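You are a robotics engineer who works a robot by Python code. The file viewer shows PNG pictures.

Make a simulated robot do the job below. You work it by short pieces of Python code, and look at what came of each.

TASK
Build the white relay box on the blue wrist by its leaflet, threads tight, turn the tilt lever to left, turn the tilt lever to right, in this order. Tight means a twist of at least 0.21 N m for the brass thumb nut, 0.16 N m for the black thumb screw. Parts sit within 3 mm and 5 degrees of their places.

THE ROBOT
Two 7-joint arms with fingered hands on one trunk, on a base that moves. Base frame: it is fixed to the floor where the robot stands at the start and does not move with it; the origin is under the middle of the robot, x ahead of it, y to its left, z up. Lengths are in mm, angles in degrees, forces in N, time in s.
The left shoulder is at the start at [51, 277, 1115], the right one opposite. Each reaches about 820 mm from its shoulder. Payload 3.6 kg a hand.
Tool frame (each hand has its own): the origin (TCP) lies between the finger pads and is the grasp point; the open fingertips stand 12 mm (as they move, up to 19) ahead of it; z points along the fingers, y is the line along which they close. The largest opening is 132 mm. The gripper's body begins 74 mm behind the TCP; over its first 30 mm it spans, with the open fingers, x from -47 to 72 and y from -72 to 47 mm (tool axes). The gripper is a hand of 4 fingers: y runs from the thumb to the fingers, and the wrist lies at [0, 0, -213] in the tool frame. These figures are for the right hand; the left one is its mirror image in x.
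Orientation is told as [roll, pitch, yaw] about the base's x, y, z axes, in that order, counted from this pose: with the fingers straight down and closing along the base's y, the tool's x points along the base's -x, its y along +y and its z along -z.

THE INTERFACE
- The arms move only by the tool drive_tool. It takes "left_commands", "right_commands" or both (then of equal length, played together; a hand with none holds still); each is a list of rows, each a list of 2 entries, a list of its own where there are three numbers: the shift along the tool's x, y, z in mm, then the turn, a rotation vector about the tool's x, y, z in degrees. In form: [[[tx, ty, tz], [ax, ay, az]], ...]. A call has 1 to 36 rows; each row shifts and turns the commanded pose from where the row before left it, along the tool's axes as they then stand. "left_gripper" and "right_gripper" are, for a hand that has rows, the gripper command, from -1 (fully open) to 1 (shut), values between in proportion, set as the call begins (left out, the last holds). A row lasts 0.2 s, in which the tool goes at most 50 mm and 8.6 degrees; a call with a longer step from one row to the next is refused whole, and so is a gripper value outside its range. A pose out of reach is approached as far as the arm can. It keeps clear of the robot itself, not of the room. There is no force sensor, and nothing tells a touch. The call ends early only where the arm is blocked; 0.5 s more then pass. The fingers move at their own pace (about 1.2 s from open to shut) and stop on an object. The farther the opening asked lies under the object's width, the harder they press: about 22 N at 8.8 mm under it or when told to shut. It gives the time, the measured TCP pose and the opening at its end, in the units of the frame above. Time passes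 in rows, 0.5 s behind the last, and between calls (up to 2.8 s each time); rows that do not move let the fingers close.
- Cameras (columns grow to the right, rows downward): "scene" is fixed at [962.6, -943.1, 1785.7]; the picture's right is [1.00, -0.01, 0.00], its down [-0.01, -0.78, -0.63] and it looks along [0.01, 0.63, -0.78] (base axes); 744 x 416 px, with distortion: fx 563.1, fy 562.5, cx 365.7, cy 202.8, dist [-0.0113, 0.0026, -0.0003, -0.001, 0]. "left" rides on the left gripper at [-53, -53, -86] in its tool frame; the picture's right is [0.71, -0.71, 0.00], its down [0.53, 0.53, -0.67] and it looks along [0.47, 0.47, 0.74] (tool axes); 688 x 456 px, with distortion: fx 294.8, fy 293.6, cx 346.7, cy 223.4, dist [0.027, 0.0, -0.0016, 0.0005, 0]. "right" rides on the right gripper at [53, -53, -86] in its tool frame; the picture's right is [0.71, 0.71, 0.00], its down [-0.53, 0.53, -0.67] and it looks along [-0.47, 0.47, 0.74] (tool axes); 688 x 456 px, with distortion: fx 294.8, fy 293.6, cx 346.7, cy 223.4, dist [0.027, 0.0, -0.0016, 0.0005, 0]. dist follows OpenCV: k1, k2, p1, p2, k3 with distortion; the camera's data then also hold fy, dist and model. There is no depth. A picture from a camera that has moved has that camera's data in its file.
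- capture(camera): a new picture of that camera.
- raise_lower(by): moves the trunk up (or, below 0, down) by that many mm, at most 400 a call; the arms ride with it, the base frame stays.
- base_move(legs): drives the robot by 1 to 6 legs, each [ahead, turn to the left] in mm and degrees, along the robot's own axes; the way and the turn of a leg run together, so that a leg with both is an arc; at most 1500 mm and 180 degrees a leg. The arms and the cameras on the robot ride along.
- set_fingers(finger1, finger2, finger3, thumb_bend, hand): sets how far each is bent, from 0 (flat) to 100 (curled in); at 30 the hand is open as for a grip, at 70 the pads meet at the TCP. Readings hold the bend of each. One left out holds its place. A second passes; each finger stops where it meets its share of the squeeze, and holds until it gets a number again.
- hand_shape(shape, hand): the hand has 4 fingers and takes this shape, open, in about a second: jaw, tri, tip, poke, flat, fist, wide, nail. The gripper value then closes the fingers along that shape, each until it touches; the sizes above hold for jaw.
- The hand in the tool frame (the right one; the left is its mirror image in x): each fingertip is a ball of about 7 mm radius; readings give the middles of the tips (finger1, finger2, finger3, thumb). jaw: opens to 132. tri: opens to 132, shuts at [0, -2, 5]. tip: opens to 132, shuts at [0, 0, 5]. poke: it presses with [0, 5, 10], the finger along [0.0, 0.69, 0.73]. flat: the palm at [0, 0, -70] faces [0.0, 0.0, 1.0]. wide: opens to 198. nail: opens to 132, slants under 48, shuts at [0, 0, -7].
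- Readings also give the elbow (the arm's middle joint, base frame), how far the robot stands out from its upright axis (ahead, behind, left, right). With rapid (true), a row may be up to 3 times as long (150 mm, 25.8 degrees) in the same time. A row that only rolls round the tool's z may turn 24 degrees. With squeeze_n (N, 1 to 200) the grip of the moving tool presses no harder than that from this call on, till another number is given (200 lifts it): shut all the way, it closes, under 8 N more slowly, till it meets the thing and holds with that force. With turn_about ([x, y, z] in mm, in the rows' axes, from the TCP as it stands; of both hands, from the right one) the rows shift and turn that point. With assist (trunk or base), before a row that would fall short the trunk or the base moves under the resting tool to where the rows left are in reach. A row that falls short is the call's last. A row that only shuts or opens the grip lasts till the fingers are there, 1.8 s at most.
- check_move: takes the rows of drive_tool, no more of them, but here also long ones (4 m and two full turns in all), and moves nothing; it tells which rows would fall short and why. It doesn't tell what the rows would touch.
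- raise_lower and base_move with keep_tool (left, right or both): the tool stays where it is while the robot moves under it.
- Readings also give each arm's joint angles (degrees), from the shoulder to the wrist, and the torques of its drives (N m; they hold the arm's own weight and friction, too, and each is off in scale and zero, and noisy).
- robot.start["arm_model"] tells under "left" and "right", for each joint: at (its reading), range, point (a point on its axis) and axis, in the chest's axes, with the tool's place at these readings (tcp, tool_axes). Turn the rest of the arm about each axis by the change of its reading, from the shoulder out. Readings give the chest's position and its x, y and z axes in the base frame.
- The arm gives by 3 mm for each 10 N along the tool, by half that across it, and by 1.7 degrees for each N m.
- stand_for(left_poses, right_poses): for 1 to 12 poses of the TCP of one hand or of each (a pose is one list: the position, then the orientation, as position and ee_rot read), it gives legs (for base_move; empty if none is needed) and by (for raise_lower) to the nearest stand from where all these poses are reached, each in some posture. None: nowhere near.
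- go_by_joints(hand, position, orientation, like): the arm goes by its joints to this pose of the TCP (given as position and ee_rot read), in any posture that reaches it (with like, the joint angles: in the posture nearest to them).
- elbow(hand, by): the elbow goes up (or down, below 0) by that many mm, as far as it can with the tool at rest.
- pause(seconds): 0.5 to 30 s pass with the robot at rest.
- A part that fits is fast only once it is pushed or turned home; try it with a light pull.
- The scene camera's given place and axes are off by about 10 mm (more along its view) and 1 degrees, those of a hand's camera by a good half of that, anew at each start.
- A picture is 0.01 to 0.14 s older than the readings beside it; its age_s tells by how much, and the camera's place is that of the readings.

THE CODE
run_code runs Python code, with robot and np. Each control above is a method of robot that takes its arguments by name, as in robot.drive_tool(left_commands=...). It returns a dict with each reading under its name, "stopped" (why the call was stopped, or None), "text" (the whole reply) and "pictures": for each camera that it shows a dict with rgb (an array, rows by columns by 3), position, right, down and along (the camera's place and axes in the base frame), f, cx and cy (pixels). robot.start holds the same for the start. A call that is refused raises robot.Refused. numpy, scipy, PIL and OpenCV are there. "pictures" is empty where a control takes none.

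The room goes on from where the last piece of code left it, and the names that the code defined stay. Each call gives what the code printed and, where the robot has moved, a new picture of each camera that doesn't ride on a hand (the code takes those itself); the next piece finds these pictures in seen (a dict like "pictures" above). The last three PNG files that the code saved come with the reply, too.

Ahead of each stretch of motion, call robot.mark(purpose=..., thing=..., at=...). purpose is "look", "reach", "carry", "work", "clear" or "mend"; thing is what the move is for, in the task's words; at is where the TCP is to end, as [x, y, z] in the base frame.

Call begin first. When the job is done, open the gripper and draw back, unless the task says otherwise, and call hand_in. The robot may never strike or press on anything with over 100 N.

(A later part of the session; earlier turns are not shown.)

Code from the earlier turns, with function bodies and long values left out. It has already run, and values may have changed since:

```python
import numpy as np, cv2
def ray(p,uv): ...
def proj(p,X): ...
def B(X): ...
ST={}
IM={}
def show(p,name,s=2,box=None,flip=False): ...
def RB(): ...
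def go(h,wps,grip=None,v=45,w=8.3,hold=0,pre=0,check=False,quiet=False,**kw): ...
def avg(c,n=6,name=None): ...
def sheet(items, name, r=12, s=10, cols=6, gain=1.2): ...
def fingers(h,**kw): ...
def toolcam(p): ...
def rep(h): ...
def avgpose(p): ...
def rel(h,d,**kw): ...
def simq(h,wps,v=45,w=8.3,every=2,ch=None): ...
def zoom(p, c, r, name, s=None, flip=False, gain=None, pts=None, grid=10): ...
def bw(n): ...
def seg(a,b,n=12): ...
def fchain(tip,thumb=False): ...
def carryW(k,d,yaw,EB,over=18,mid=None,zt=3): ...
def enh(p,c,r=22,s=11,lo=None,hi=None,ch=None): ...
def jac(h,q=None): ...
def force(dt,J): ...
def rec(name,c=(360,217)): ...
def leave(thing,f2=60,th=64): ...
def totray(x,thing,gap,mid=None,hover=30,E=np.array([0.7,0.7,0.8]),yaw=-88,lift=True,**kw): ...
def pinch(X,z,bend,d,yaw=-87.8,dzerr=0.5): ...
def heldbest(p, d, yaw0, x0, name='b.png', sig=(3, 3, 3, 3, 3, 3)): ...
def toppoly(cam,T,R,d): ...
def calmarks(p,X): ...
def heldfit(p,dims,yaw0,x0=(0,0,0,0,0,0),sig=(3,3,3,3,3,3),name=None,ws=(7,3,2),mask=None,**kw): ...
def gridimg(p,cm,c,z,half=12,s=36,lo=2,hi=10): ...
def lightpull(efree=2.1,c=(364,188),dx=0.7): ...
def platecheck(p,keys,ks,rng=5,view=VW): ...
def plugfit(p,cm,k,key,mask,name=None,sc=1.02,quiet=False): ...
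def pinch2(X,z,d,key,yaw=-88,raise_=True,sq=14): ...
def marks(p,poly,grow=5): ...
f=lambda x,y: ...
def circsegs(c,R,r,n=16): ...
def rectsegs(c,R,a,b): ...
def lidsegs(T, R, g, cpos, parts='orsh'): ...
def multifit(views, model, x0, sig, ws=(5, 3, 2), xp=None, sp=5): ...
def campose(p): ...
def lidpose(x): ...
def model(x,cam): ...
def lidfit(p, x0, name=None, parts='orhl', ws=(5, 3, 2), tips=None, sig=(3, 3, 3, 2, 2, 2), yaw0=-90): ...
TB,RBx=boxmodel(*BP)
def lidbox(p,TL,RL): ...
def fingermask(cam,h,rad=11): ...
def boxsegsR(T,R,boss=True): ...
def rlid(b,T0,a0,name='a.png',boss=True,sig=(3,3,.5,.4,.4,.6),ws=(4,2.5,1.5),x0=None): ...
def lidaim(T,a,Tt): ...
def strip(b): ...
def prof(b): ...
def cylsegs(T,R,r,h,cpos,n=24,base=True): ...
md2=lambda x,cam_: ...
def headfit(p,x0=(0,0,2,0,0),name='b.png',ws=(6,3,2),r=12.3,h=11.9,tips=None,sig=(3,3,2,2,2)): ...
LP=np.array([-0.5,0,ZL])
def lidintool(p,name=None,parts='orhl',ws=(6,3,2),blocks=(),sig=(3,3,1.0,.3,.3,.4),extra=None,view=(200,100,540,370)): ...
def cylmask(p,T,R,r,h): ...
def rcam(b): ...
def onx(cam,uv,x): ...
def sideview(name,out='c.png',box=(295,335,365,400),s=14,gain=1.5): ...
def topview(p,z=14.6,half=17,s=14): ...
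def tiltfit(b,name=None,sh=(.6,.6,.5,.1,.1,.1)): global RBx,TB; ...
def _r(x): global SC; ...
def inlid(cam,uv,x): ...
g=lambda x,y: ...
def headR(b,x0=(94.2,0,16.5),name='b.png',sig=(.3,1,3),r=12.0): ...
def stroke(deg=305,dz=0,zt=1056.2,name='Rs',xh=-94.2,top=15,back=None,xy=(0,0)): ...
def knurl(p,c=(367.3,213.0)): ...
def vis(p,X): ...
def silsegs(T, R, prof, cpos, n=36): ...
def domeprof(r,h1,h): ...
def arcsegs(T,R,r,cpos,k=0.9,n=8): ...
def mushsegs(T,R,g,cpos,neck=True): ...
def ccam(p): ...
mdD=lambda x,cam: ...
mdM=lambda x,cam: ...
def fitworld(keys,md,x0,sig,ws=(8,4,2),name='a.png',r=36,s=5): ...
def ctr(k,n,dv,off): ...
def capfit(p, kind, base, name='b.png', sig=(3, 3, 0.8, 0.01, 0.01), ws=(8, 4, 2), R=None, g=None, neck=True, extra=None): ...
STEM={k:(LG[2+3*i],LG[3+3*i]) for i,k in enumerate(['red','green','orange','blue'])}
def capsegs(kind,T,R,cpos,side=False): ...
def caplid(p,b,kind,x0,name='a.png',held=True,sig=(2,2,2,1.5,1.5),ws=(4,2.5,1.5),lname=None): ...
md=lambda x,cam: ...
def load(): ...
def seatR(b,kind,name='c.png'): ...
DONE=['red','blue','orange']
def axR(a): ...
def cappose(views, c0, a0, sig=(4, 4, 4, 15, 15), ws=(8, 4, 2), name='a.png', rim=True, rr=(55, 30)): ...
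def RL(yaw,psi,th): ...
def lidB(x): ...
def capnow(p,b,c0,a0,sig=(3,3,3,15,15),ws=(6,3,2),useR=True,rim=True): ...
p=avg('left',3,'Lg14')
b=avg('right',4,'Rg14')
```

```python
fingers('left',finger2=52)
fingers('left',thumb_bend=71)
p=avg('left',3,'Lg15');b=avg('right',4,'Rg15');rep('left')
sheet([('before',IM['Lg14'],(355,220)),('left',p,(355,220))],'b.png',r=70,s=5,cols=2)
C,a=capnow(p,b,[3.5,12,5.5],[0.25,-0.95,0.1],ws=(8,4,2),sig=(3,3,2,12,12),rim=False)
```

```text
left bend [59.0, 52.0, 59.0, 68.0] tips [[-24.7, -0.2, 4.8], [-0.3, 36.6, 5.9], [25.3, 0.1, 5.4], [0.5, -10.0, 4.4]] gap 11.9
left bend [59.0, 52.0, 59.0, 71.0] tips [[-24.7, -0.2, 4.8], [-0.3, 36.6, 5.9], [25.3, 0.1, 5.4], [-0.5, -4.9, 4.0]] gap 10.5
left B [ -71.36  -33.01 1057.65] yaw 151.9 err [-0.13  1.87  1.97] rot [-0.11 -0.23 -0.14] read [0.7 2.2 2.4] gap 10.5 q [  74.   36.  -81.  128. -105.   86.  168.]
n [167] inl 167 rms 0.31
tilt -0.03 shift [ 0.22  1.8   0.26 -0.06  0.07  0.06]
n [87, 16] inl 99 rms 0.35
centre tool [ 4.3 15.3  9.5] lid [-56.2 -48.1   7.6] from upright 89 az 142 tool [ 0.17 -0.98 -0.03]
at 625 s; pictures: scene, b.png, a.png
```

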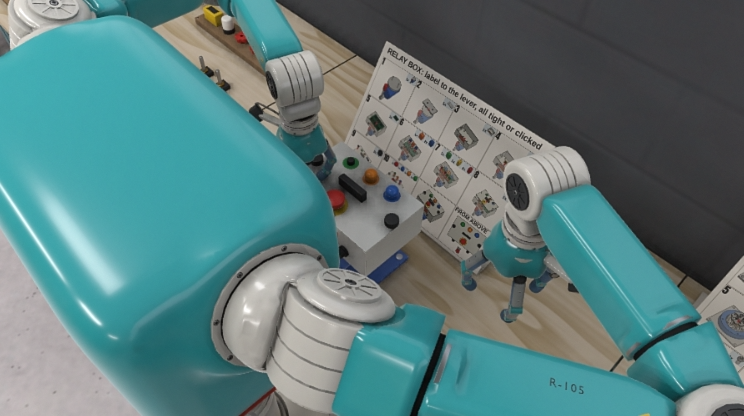

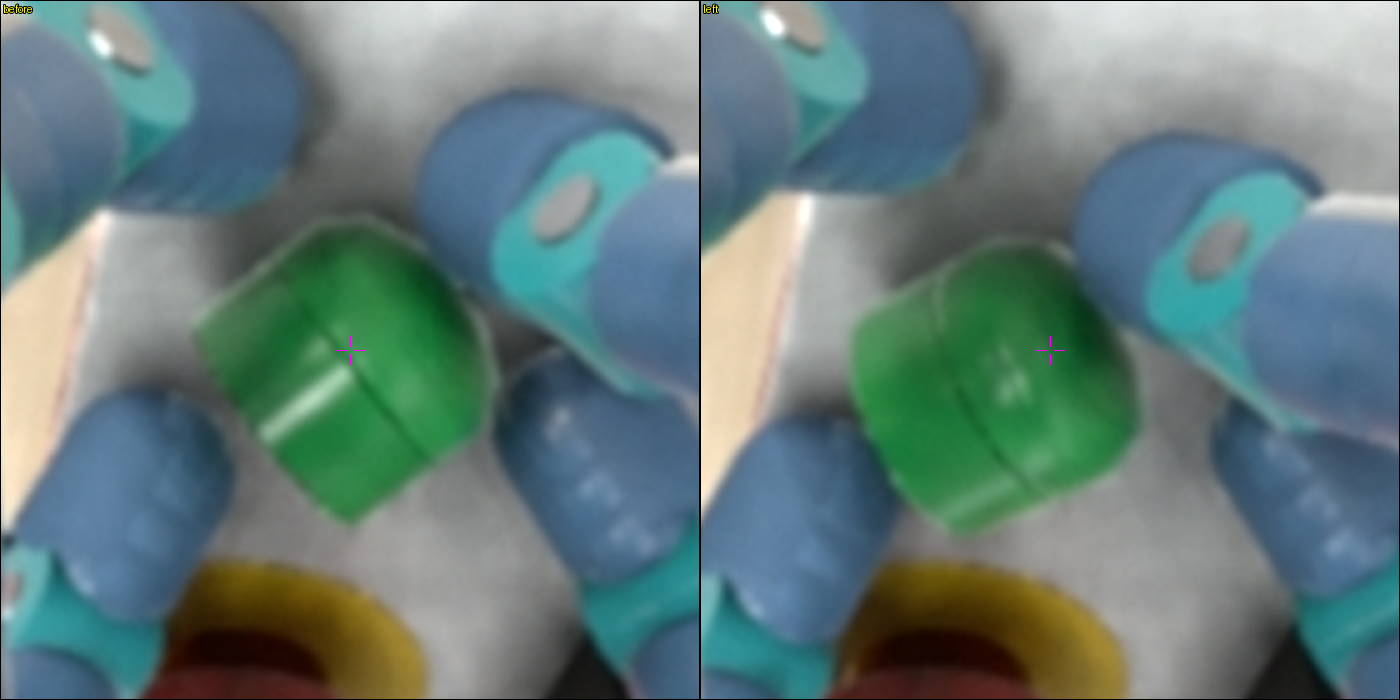

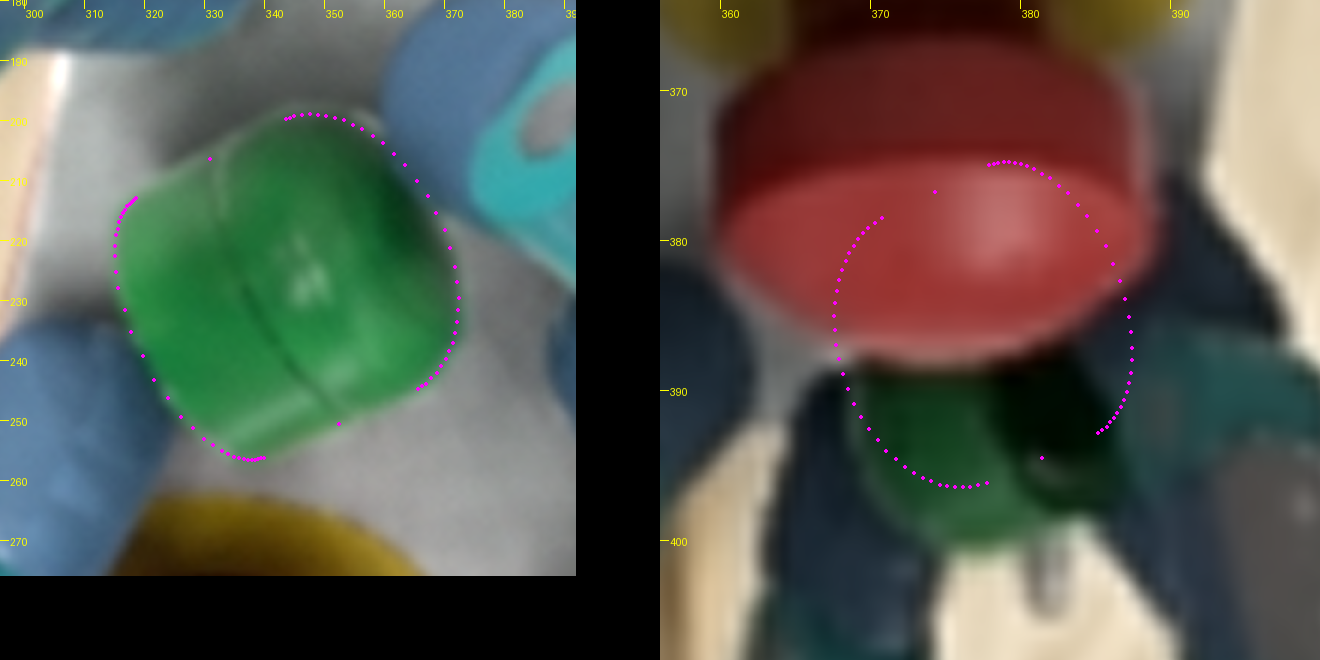

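```python
def lying(p,x0,name='a.png',ws=(6,3,1.5),zc=11.1,mask=None):
    # x: centre x,y in the lid, heading, radius, shoulder, height ; fitted in the tool frame against the measured hand pose
    cam=ccam(p);cp=np.array(cam['position'])
    def pose(x):
        a=RBx@[np.cos(np.radians(x[2])),np.sin(np.radians(x[2])),0];R=axR(a);return bw(LP+[x[0],x[1],zc])-10*a,R
    md=lambda x,c:silsegs(*pose(x),domeprof(*x[3:6]),cp)
    x=multifit([(p,lambda x:cam,mask)],md,np.r_[x0,11.1,14,20],[4,4,15,.3,1,.5],ws,sp=2);T,R=pose(x);C=T+10*R[:,2];pos,Rt=avgpose(p)
    print('lying',x.round(2),'centre tool',(Rt.T@(C-pos)).round(2),'axis tool',(Rt.T@R[:,2]).round(3))
    pts=np.concatenate([proj(cam,seg(a,b_,3)) for a,b_ in md(x,cam)]);zoom(p,(pts.min(0)+pts.max(0))/2,55,name,s=7,pts=pts);return C,R[:,2],x
C,a,xl=lying(p,[-58.8,-48.5,140])
pos,Rt=avgpose(p);ex=cylmask(p,Rt.T@(bw(LP+[*STEM['red'],28])-pos),Rt.T@RBx,19,28)|cylmask(p,Rt.T@(bw(LP+[-94.2,0,15.5])-pos),Rt.T@RBx,13.5,15.5)|cylmask(p,Rt.T@(C+12*a-pos),Rt.T@axR(a),13,24)
Tl,Rl=lidintool(p,'b.png',parts='oh',extra=ex,view=(200,60,660,400))
```

```text
n [88] inl 88 rms 0.30
lying [-59.32 -48.81 139.13  10.89  13.46  19.85] centre tool [ 2.12 12.99  6.04] axis tool [ 0.19 -0.98 -0.  ]
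a.png px = (289,173) + xy/7
n [44] inl 38 rms 0.24
lid shift [ 0.77  0.55  1.52  0.1   0.11 -0.19] hand in lid [-72.3  -44.89  15.51]
at 625 s; pictures: a.png, b.png
```

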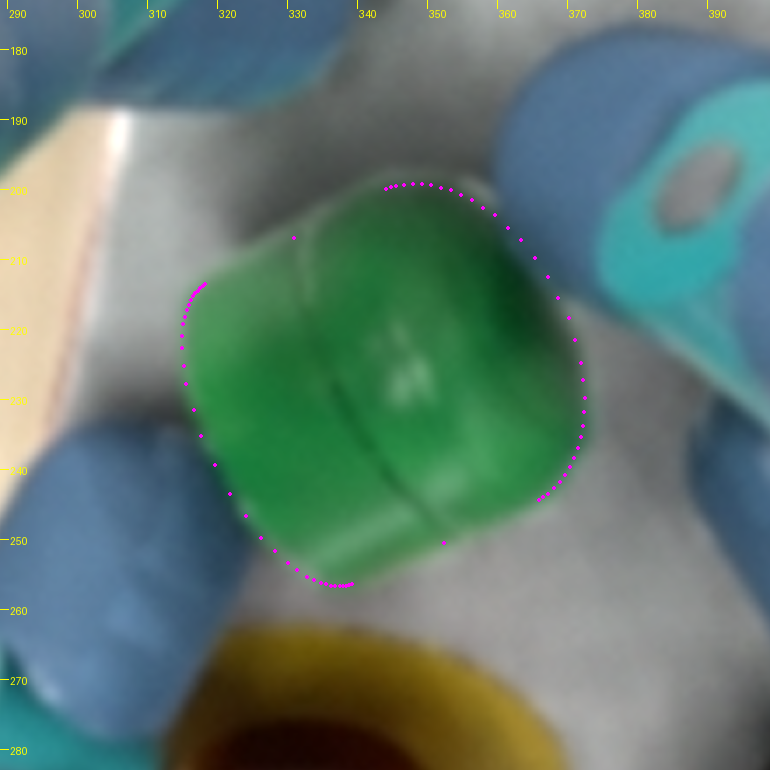

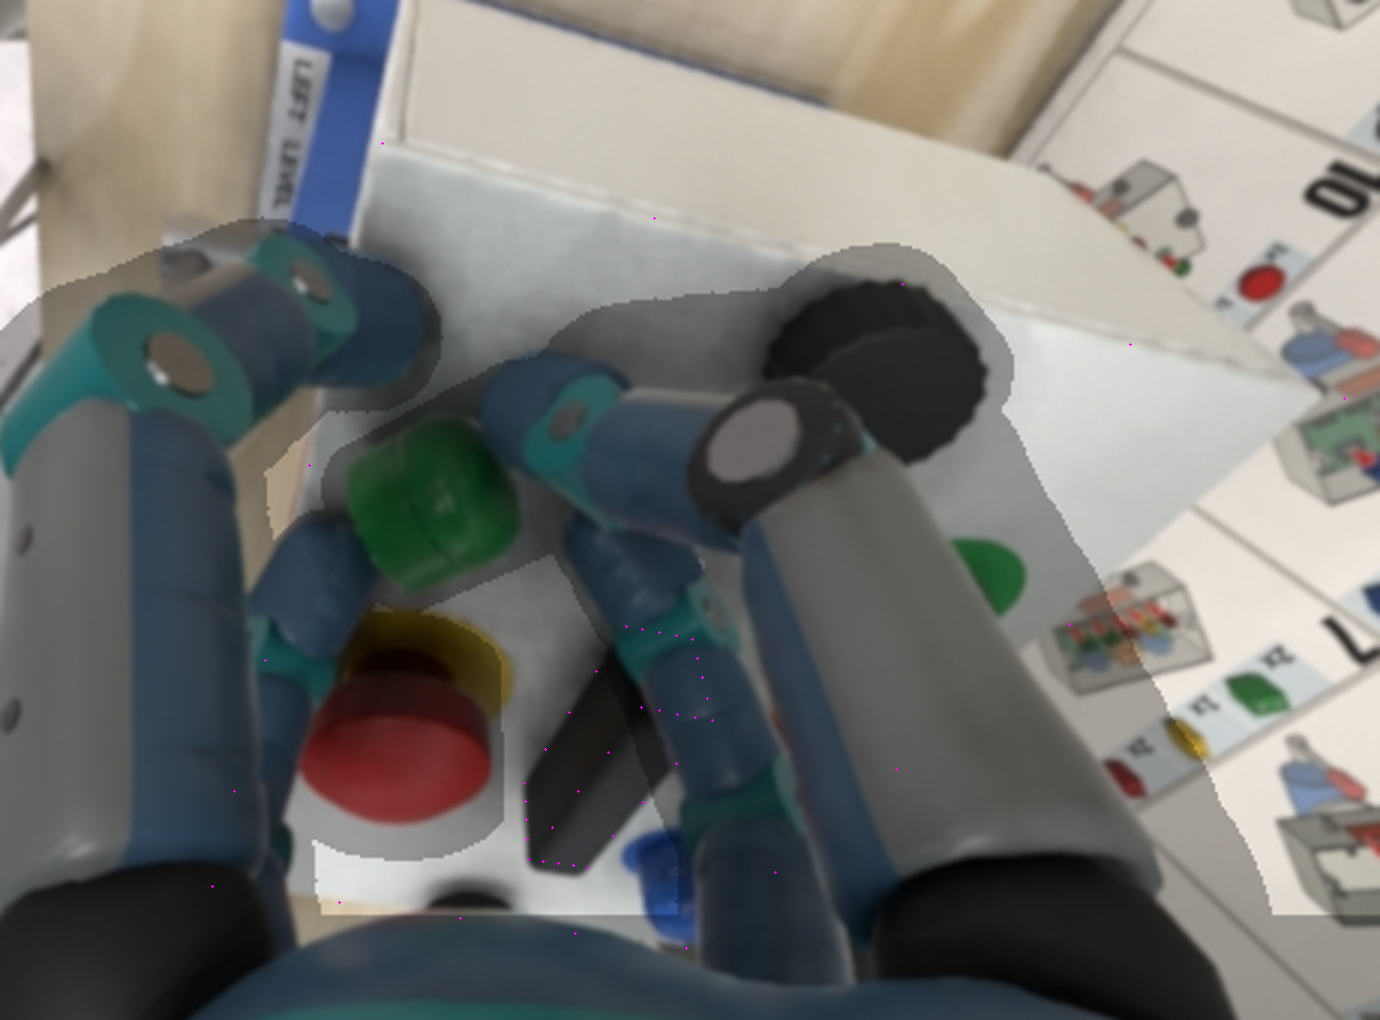

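```python
fingers('left',thumb_bend=64)
r=rel('left',[0,0,22],v=8)
p=avg('left',3,'Lg16');C,a,xl=lying(p,xl[:3])
```

```text
left bend [59.0, 52.0, 59.0, 65.0] tips [[-24.7, -0.2, 4.8], [-0.3, 36.6, 5.9], [25.3, 0.1, 5.4], [0.1, -12.9, 4.5]] gap 13.1
left joints allow a turn about the tool's z of: [340.0, 0.0]
left B [ -72.45  -33.6  1078.95] yaw 151.9 err [-1.23  1.28  1.27] rot [-0.11 -0.19 -0.12] read [-0.1  1.3  2.3] gap 14.6 q [  77.   38.  -79.  130. -100.   86.  169.]
n [85] inl 85 rms 0.27
lying [-60.58 -49.7  139.65  10.91  12.67  19.31] centre tool [ 1.75 12.96 27.33] axis tool [ 0.18 -0.98 -0.  ]
a.png px = (288,144) + xy/7
at 627 s; pictures: scene, a.png
```

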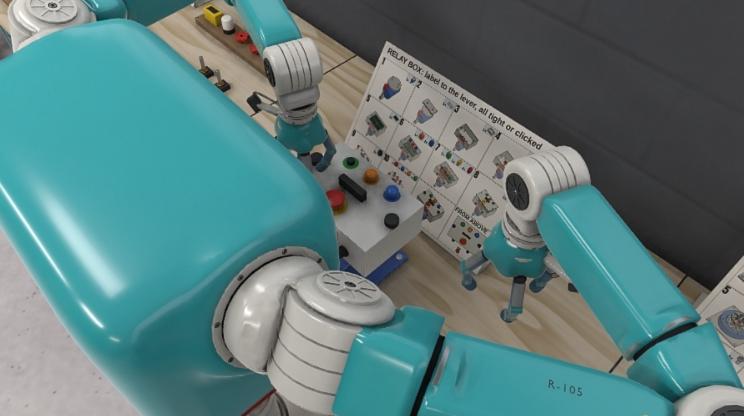

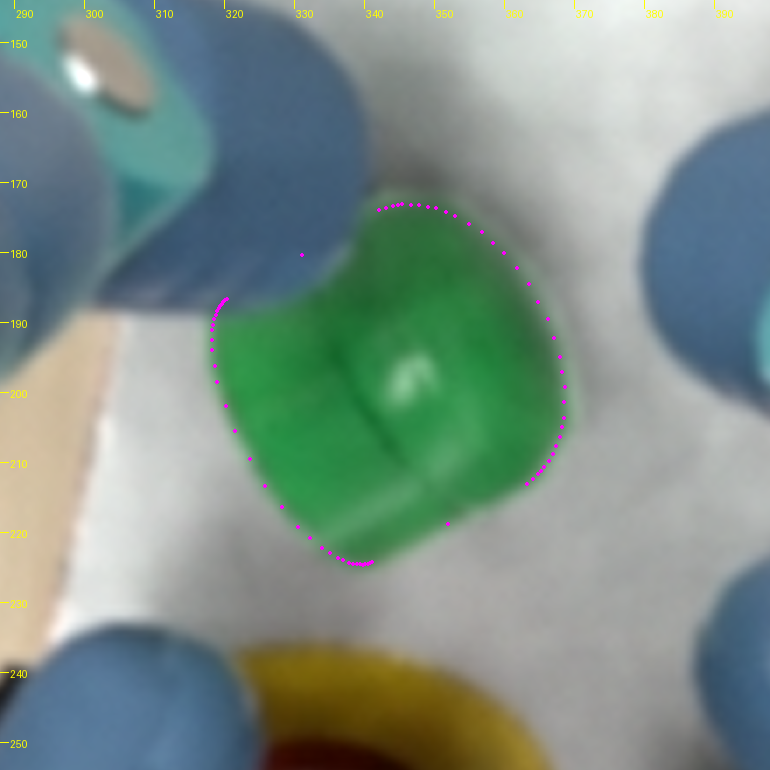

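```python
fingers('left',thumb_bend=0,finger2=0,finger1=57,finger3=57)
p=avg('left',3,'Lg17');b=avg('right',4,'Rg17');rep('left')
show(p['rgb']*1.2,'a.png',2);show(b['rgb']*1.4,'c.png',5,(250,290,470,455),flip=True)
```

```text
left bend [56.0, 42.0, 56.0, 57.0] tips [[-29.4, 0.0, 5.5], [0.0, 52.6, 7.1], [29.6, -0.2, 4.5], [0.5, -39.3, 8.5]] gap 34.3
left B [ -71.3   -33.3  1079.23] yaw 151.9 err [-0.08  1.58  1.54] rot [-0.09 -0.24 -0.1 ] read [0.3 1.  2.5] gap 34.3 q [  77.   37.  -79.  130. -100.   86.  169.]
at 628 s; pictures: scene, a.png, c.png
```

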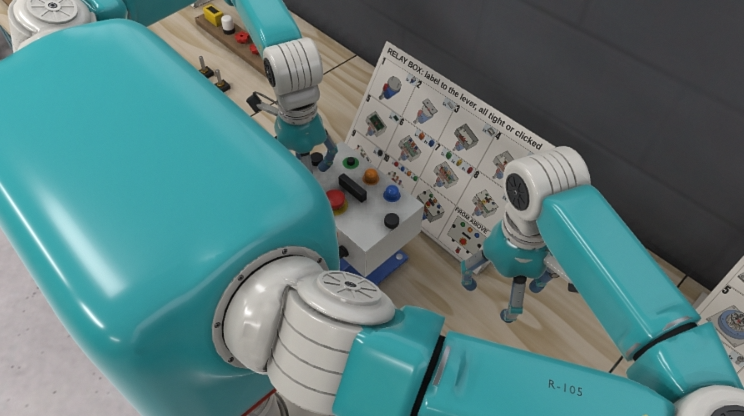

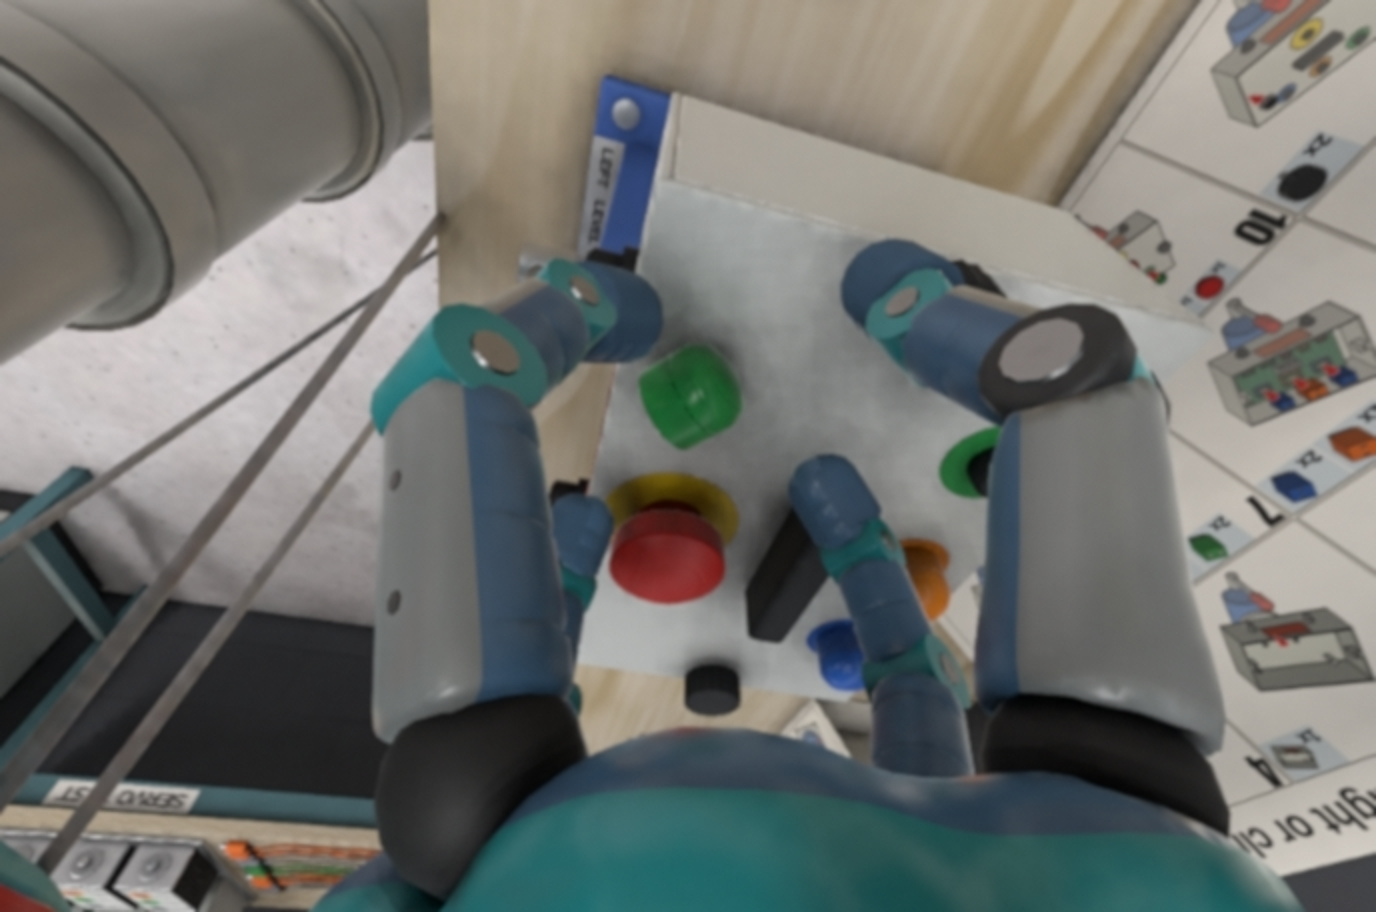

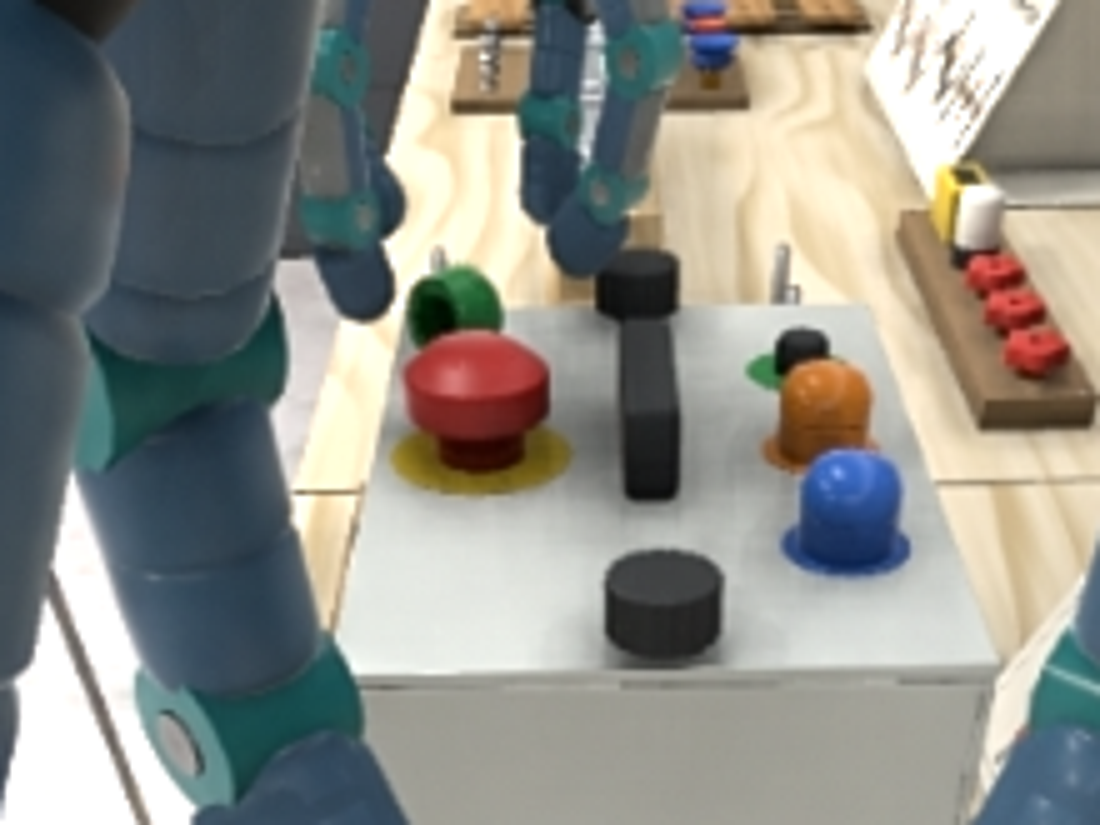

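```python
r=rel('left',[0,0,10],v=4,squeeze_n=12);print(ST['left_bend'],ST['left_fingertips'])
if ST['left_bend'][3]>8: fingers('left',thumb_bend=0,finger2=0)
p=avg('left',3,'Lg17');b=avg('right',4,'Rg17');rep('left')
show(p['rgb']*1.2,'a.png',2);show(b['rgb']*1.4,'c.png',5,(250,290,470,455),flip=True)
```

```text
left joints allow a turn about the tool's z of: [340.0, 0.0]
left B [ -71.85  -33.51 1089.23] yaw 151.9 err [-0.62  1.37  1.54] rot [-0.14 -0.26 -0.07] read [0.3 1.5 1.8] gap 71.1 q [ 78.  38. -78. 130. -99.  87. 169.]
[56.0, 26.0, 56.0, 33.0] [[-29.4, 0.0, 5.5], [0.0, 77.9, 0.6], [29.6, -0.2, 4.5], [0.1, -79.9, 0.7]]
left bend [56.0, 5.0, 56.0, 7.0] tips [[-29.4, 0.0, 5.5], [-0.5, 96.5, -9.6], [29.6, -0.2, 4.5], [0.0, -100.0, -12.5]] gap 90.8
left B [ -71.48  -33.1  1089.38] yaw 151.8 err [-0.26  1.78  1.69] rot [-0.11 -0.21 -0.19] read [0.3 1.6 2.4] gap 90.8 q [ 78.  38. -78. 130. -98.  87. 169.]
at 631 s; pictures: scene, a.png, c.png
```

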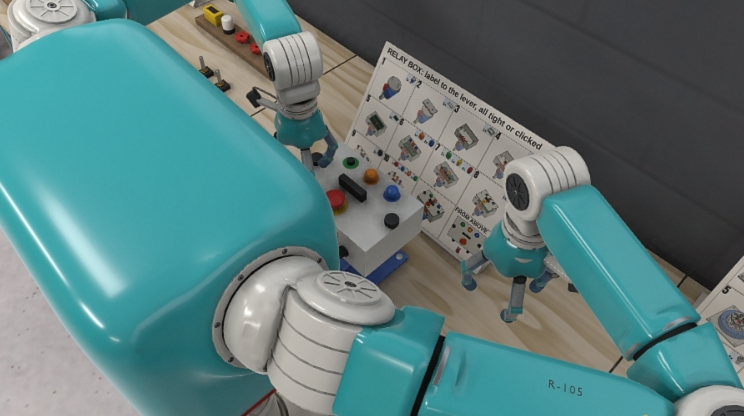

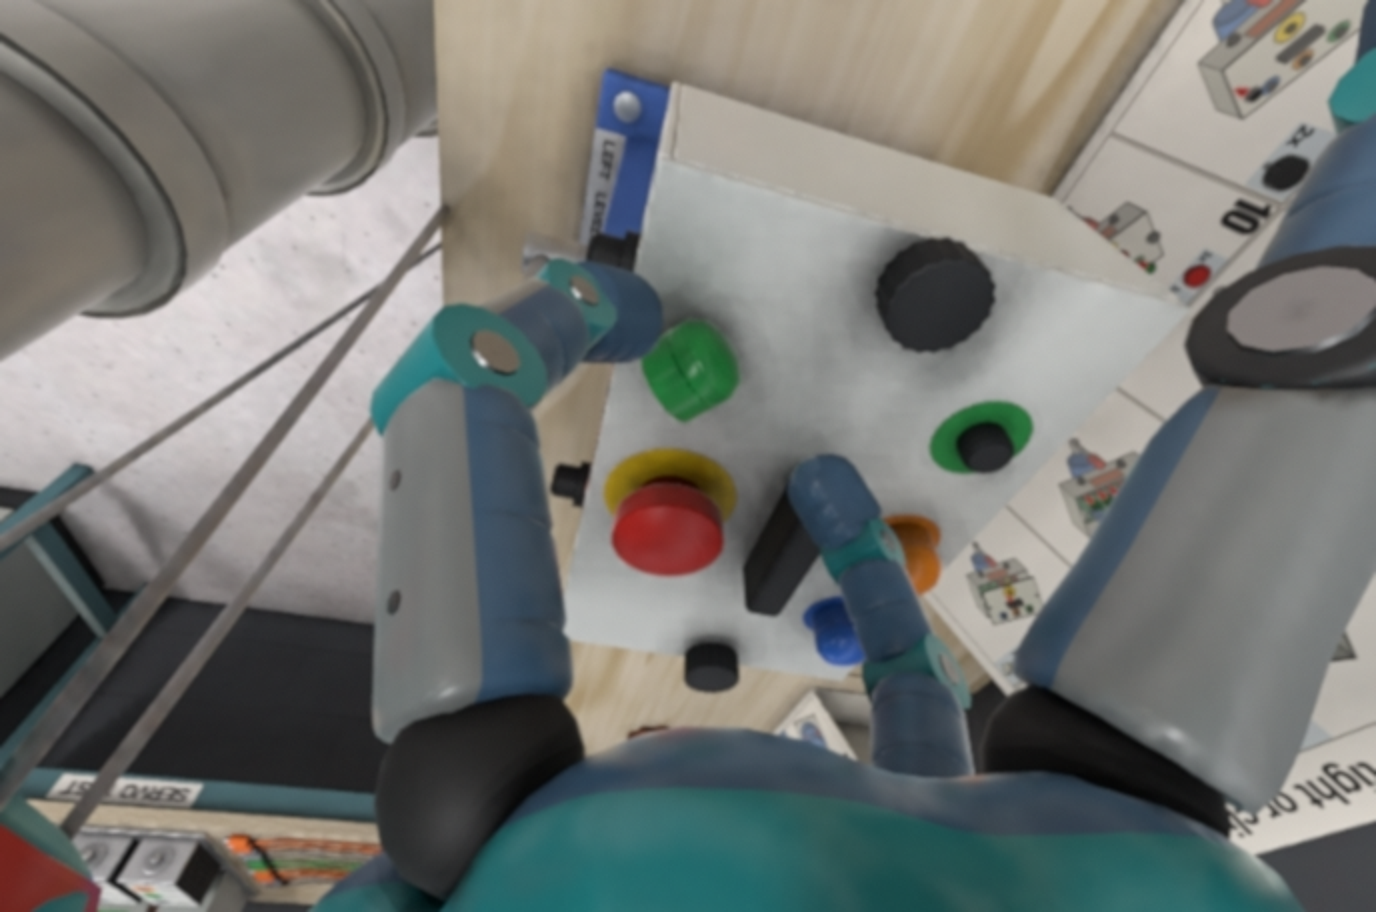

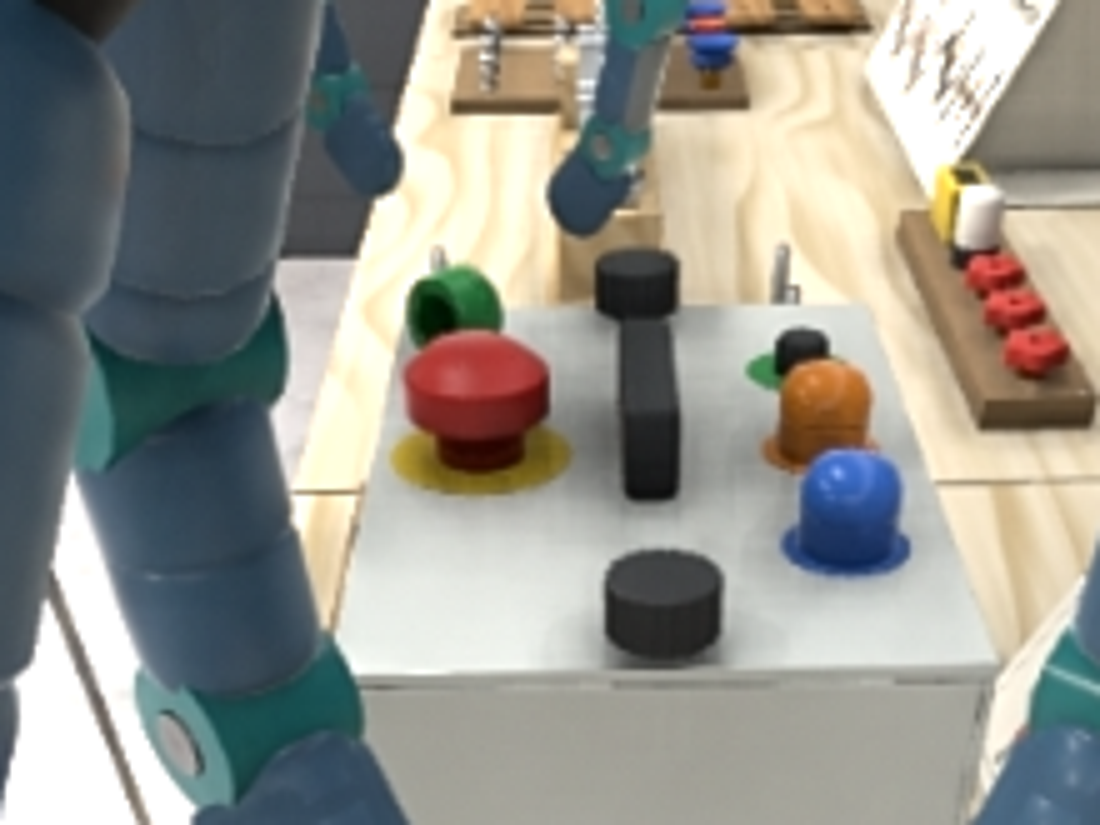

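```python
def sdbox(P,c,h):
    q=np.abs(P-c)-h;return np.linalg.norm(np.maximum(q,0),axis=1)+np.minimum(q.max(1),0)
def sdcyl(P,xy,r,h):
    q=np.c_[np.hypot(P[:,0]-xy[0],P[:,1]-xy[1])-r,np.abs(P[:,2]-h/2)-h/2];return np.linalg.norm(np.maximum(q,0),axis=1)+np.minimum(q.max(1),0)
def hclear(pos,R,tips):
    out={}
    parts=[(n,np.concatenate([seg(a,b_,8) for a,b_ in zip(fchain(t,i==3),fchain(t,i==3)[1:])]),12 if i==3 else 9.5) for i,(n,t) in enumerate(zip(['f1','f2','f3','th'],tips))]
    parts.append(('cam',np.array([[-53,-53,-92.]]),28));parts.append(('palm',np.array([[0,0,z] for z in(-110,-150,-200.)]),50))
    for n,X,rad in parts:
        P=(X@R.T+pos-bw(LP))@RBx
        d={'box':sdbox(P,np.array([0,0,-40]),np.array([104.8,69.8,40])),'screw':sdcyl(P,(-94.2,0),12,15),'handle':sdbox(P,np.array([0,0,9]),np.array([29.4,6.7,9])),'mush':sdcyl(P,(0,-42),17.7,26),'orange':sdcyl(P,(0,44),11.5,21)}
        k=min(d,key=lambda k:d[k].min());out[n]=(k,round(float(d[k].min()-rad),1))
    return out
tipsO=[[-29.4,0,5],[0,103,-16],[29.6,0,5],[0,-105,-18]];tipsC=[[-16,0,4.3],[0,103,-16],[16,0,4.3],[0,-105,-18]]
C,a,xl=lying(p,xl[:3])
hd=xl[2]+1.8;TH1=38
R1=RL(hd,hd,TH1);PIN=C+1.5*a+[0,0,0.8];P1=PIN-4.3*R1[:,2]
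print(B(P1),hclear(P1,R1,tipsO))
for psi in(130,140,150,165):
    R2=RL(psi-180,psi,90-TH1);P2=bw(LP+[-52,44,3+11.5])-4.3*R2[:,2];print(psi,hclear(P2,R2,tipsO))
Wa=[(B(P1)+[0,0,20],R1)]
simq('left',Wa,every=1);r=go('left',Wa,check=True)
```

```text
n [76] inl 75 rms 0.22
lying [-60.71 -49.21 139.98  10.98  12.55  19.31] centre tool [ 1.22 11.94 37.75] axis tool [ 0.17 -0.98 -0.  ]
a.png px = (289,130) + xy/7
[ -63.51  -35.17 1055.86] {'f1': ('box', 1.9), 'f2': ('mush', 63.6), 'f3': ('box', 1.8), 'th': ('screw', 8.8), 'cam': ('screw', 53.1), 'palm': ('screw', 37.5)}
130 {'f1': ('box', 4.6), 'f2': ('box', 27.2), 'f3': ('box', 4.6), 'th': ('orange', 76.8), 'cam': ('orange', 86.6), 'palm': ('box', 46.2)}
140 {'f1': ('box', 4.6), 'f2': ('box', 18.5), 'f3': ('screw', 1.9), 'th': ('orange', 76.2), 'cam': ('orange', 91.1), 'palm': ('box', 42.7)}
150 {'f1': ('box', 4.6), 'f2': ('box', 12.3), 'f3': ('screw', -0.1), 'th': ('orange', 75.6), 'cam': ('box', 95.0), 'palm': ('box', 40.8)}
165 {'f1': ('box', 4.7), 'f2': ('box', 13.7), 'f3': ('screw', 1.9), 'th': ('screw', 74.5), 'cam': ('box', 93.5), 'palm': ('box', 41.2)}
1 [ -70.  -35. 1085.] [ 74.  42. -76. 130. -97.  81. 162.] 0.0 [-380.   12. 1311.] 372
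2 [ -68.  -35. 1083.] [ 70.  45. -74. 129. -94.  76. 153.] 0.0 [-403.   -1. 1300.] 369
3 [ -67.  -35. 1081.] [ 66.  48. -71. 127. -90.  71. 144.] 0.0 [-421.  -14. 1287.] 360
4 [ -65.  -35. 1078.] [ 62.  50. -70. 124. -84.  67. 134.] 0.0 [-435.  -27. 1274.] 340
5 [ -64.  -35. 1076.] [ 58.  50. -68. 120. -78.  65. 123.] 0.0 [-443.  -38. 1259.] 317
5 every row is in reach
left fingertips at the last pose, as now bent (base frame): [[843.0, -319.0, 1073.0], [877.0, -384.0, 1145.0], [902.0, -315.0, 1073.0], [866.0, -228.0, 1026.0]]
at 631 s; pictures: scene, a.png
```

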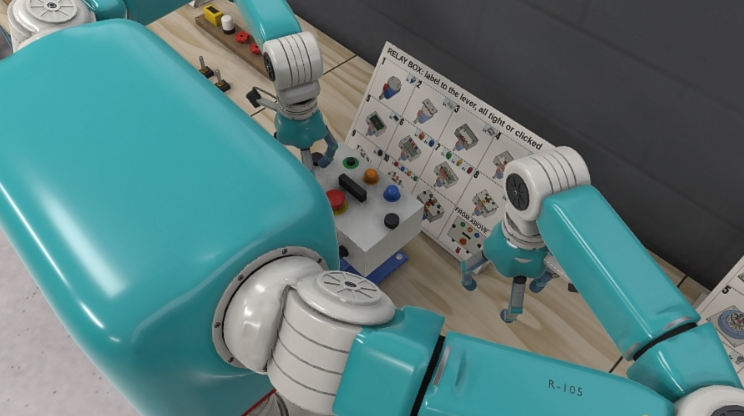

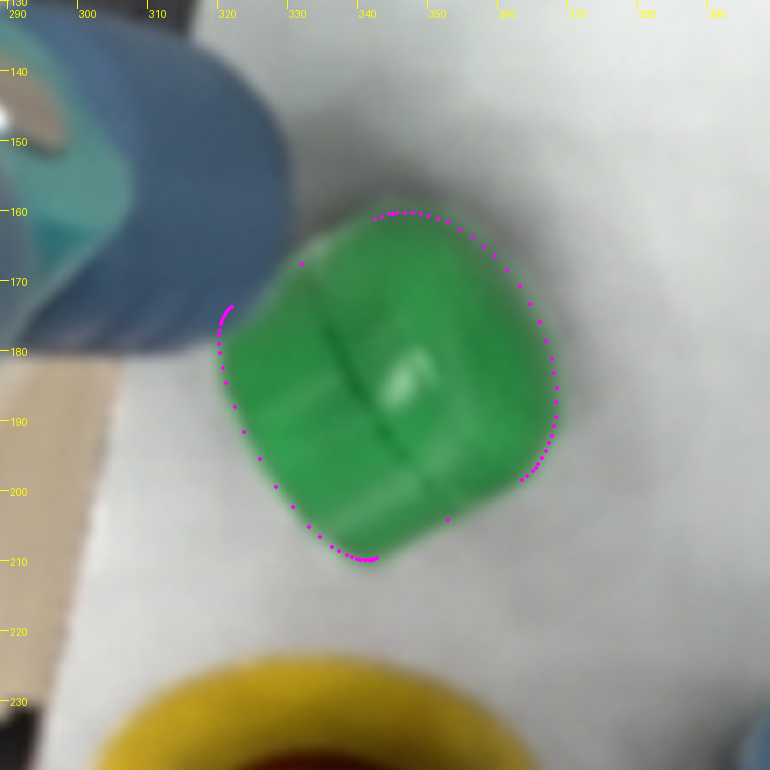

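```python
robot.mark(purpose='mend',thing='green cap',at=[float(v) for v in P1.round(0)])
r=go('left',[(B(P1)+[0,-1.5,18.5],R1)],w=6.5);print(ST['left_bend'],ST['left_fingertips'])
p=avg('left',4,'Lg18');b=avg('right',6,'Rg18');cR=tiltfit(b)
show(p['rgb']*1.2,'b.png',2);show(b['rgb']*1.4,'c.png',5,(250,290,470,455),flip=True)
C2,a2,xl2=lying(p,xl[:3]);pos,Rt=avgpose(p);print(hclear(pos,Rt,ST['left_fingertips']))
```

```text
left joints allow a turn about the tool's z of: [290.0, -50.0]
left B [ -64.38  -34.46 1075.26] yaw 141.8 err [-0.87  2.21  0.9 ] rot [ 0.02 -0.03  0.06] read [0.  1.6 1.6] gap 88.4 q [ 57.  50. -67. 120. -78.  66. 124.]
[56.0, 5.0, 56.0, 0.0] [[-29.4, 0.0, 5.5], [-0.5, 96.5, -9.6], [29.6, -0.2, 4.5], [0.1, -98.1, -13.0]]
n [166] inl 166 rms 0.33
tilt -0.08 shift [ 0.16  1.74  0.19 -0.07  0.06  0.1 ]
n [83] inl 83 rms 0.35
lying [-57.21 -50.57 139.96  11.5   12.59  20.09] centre tool [ 1.08 -7.7  23.99] axis tool [-0.   -0.79 -0.61]
a.png px = (321,119) + xy/7
{'f1': ('box', 20.9), 'f2': ('mush', 73.0), 'f3': ('handle', 15.4), 'th': ('screw', 11.9), 'cam': ('screw', 64.8), 'palm': ('screw', 57.0)}
at 633 s; pictures: scene, b.png, c.png, a.png
```

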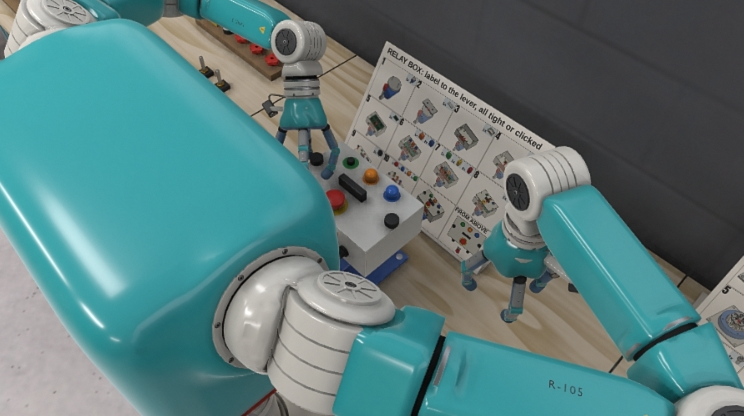

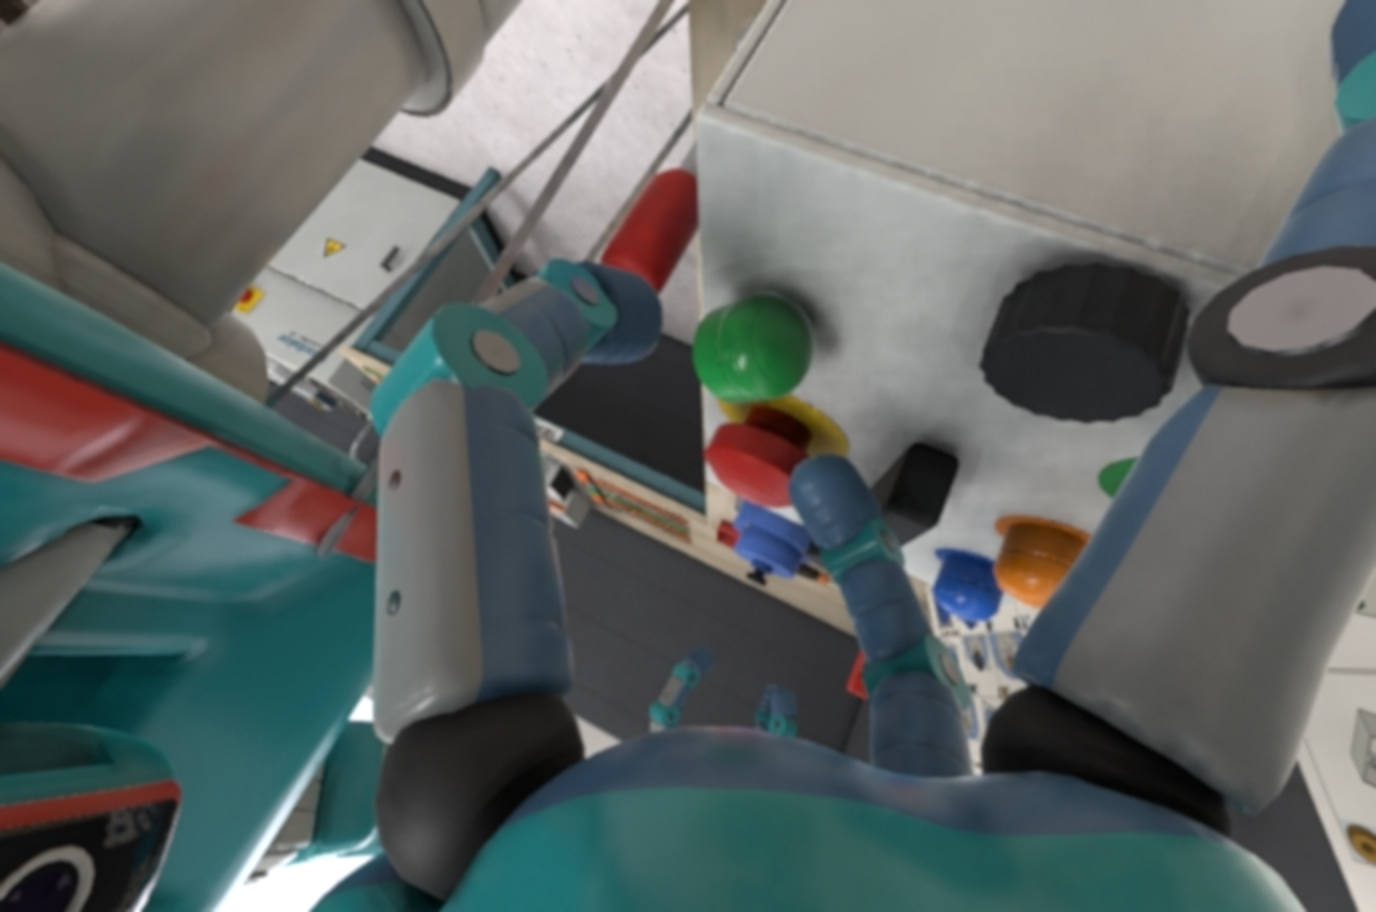

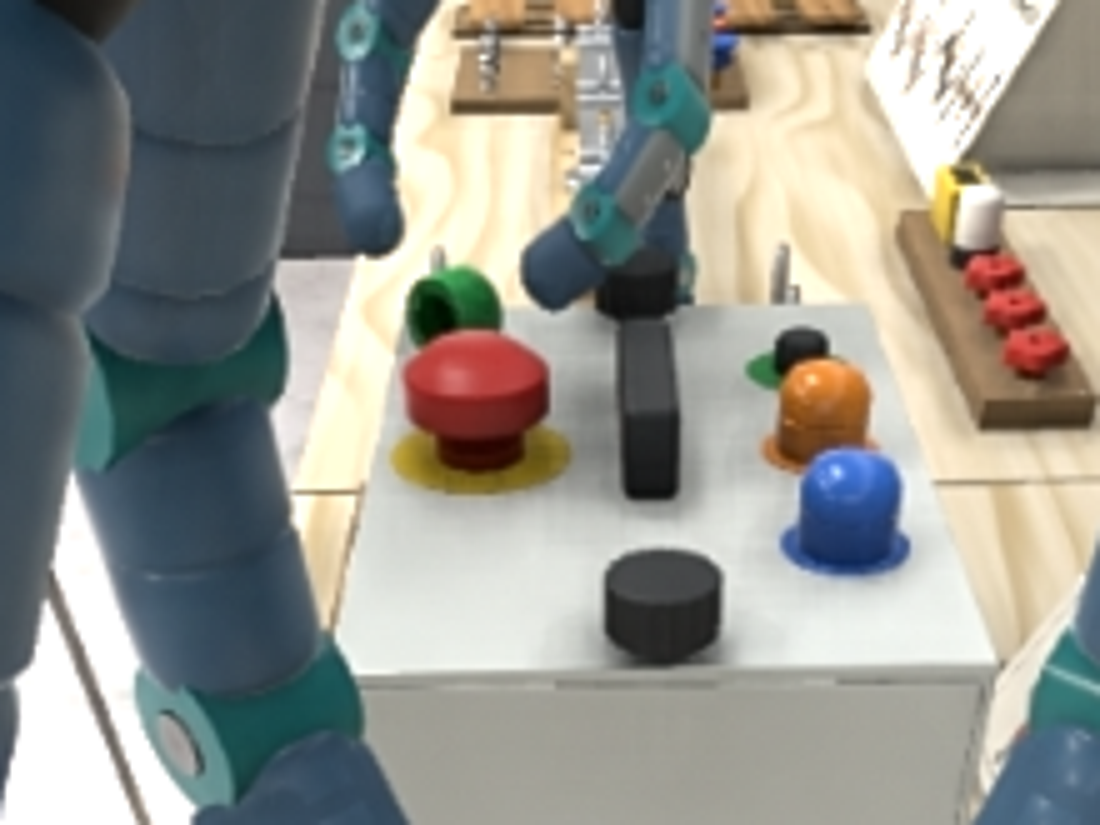

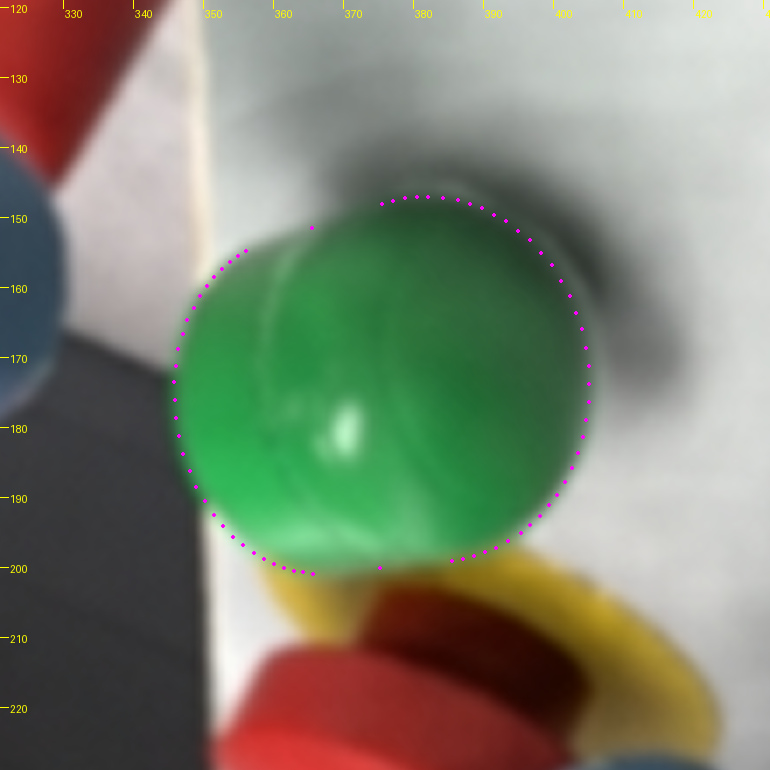

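```python
def lidcam(p,tips,name=None,parts='oh',capC=None,capa=None,view=(200,30,660,400)):
    pos,Rt=avgpose(p);Rg=Rt.T@RBx;f=lambda X:Rt.T@(X-pos);ex=np.zeros((456,688),bool)
    for xy,r_,h_ in [(STEM['red'],19,28),(STEM['orange'],12.5,22),(STEM['blue'],12.5,22),((-94.2,0),13.5,15.5),((94.2,0),13.5,15.5)]:
        ex|=cylmask(p,f(bw(LP+[*xy,h_])),Rg,r_,h_)
    if capC is not None: ex|=cylmask(p,f(capC+12*capa),Rt.T@axR(capa),13,24)
    old=ST['left_fingertips'];ST['left_fingertips']=tips
    try: Tl,Rl=lidintool(p,name,parts=parts,extra=ex,view=view,ws=(8,4,2),sig=(3,3,2,.3,.3,.4))
    finally: ST['left_fingertips']=old
    tc=toolcam(p);q=dict(tc);q.update(position=Rl.T@(np.array(tc['position'])-Tl),right=Rl.T@tc['right'],down=Rl.T@tc['down'],along=Rl.T@tc['along']);q.pop('_R',None)
    return q,Tl,Rl
tp=ST['left_fingertips']
q17,_,_=lidcam(IM['Lg17'],tp,None,'orh',C,a);q18,Tl,Rl=lidcam(p,tp,'b.png','oh',C,a)
def md(x,cam):
    a_=np.array([np.cos(np.radians(x[3])),np.sin(np.radians(x[3])),0]);return silsegs(x[:3]-10*a_,axR(a_),domeprof(*x[4:7]),np.array(cam['position']))
x=multifit([(IM['Lg17'],lambda x:q17,None),(p,lambda x:q18,None)],md,[-59.5,-50,11.1,140,11.1,13,19.8],[3,3,1,10,.4,1,.6],(6,3,1.5),sp=2);print(x.round(2));XL=x
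tc=toolcam(p);o,d=ray(tc,(652,156))
for s in range(45,100,5):
    X=o+d*s;print(s,X.round(1),round(np.linalg.norm(X-[X[0],-36,-72]),1))
```

```text
n [109] inl 99 rms 0.36
lid shift [ 1.65 -0.02  0.37  0.15  0.04  0.24] hand in lid [-73.46 -43.74  48.56]
n [30] inl 25 rms 0.28
lid shift [-1.63 -0.8   2.06 -0.04 -0.05 -0.17] hand in lid [-62.75 -45.21  32.72]
n [61, 70] inl 129 rms 0.38
[-63.63 -48.8   13.31 140.31  10.41  13.49  18.99]
45 [-26.9 -60.2 -62.3] 26.1
50 [-23.2 -61.5 -59.2] 28.5
55 [-19.5 -62.7 -56. ] 31.1
60 [-15.8 -63.9 -52.9] 33.8
65 [-12.1 -65.1 -49.8] 36.7
70 [ -8.4 -66.4 -46.6] 39.6
75 [ -4.7 -67.6 -43.5] 42.6
80 [ -1.  -68.8 -40.3] 45.6
85 [  2.7 -70.  -37.2] 48.7
90 [  6.4 -71.3 -34.1] 51.8
95 [ 10.1 -72.5 -30.9] 54.9
at 633 s; pictures: b.png
```

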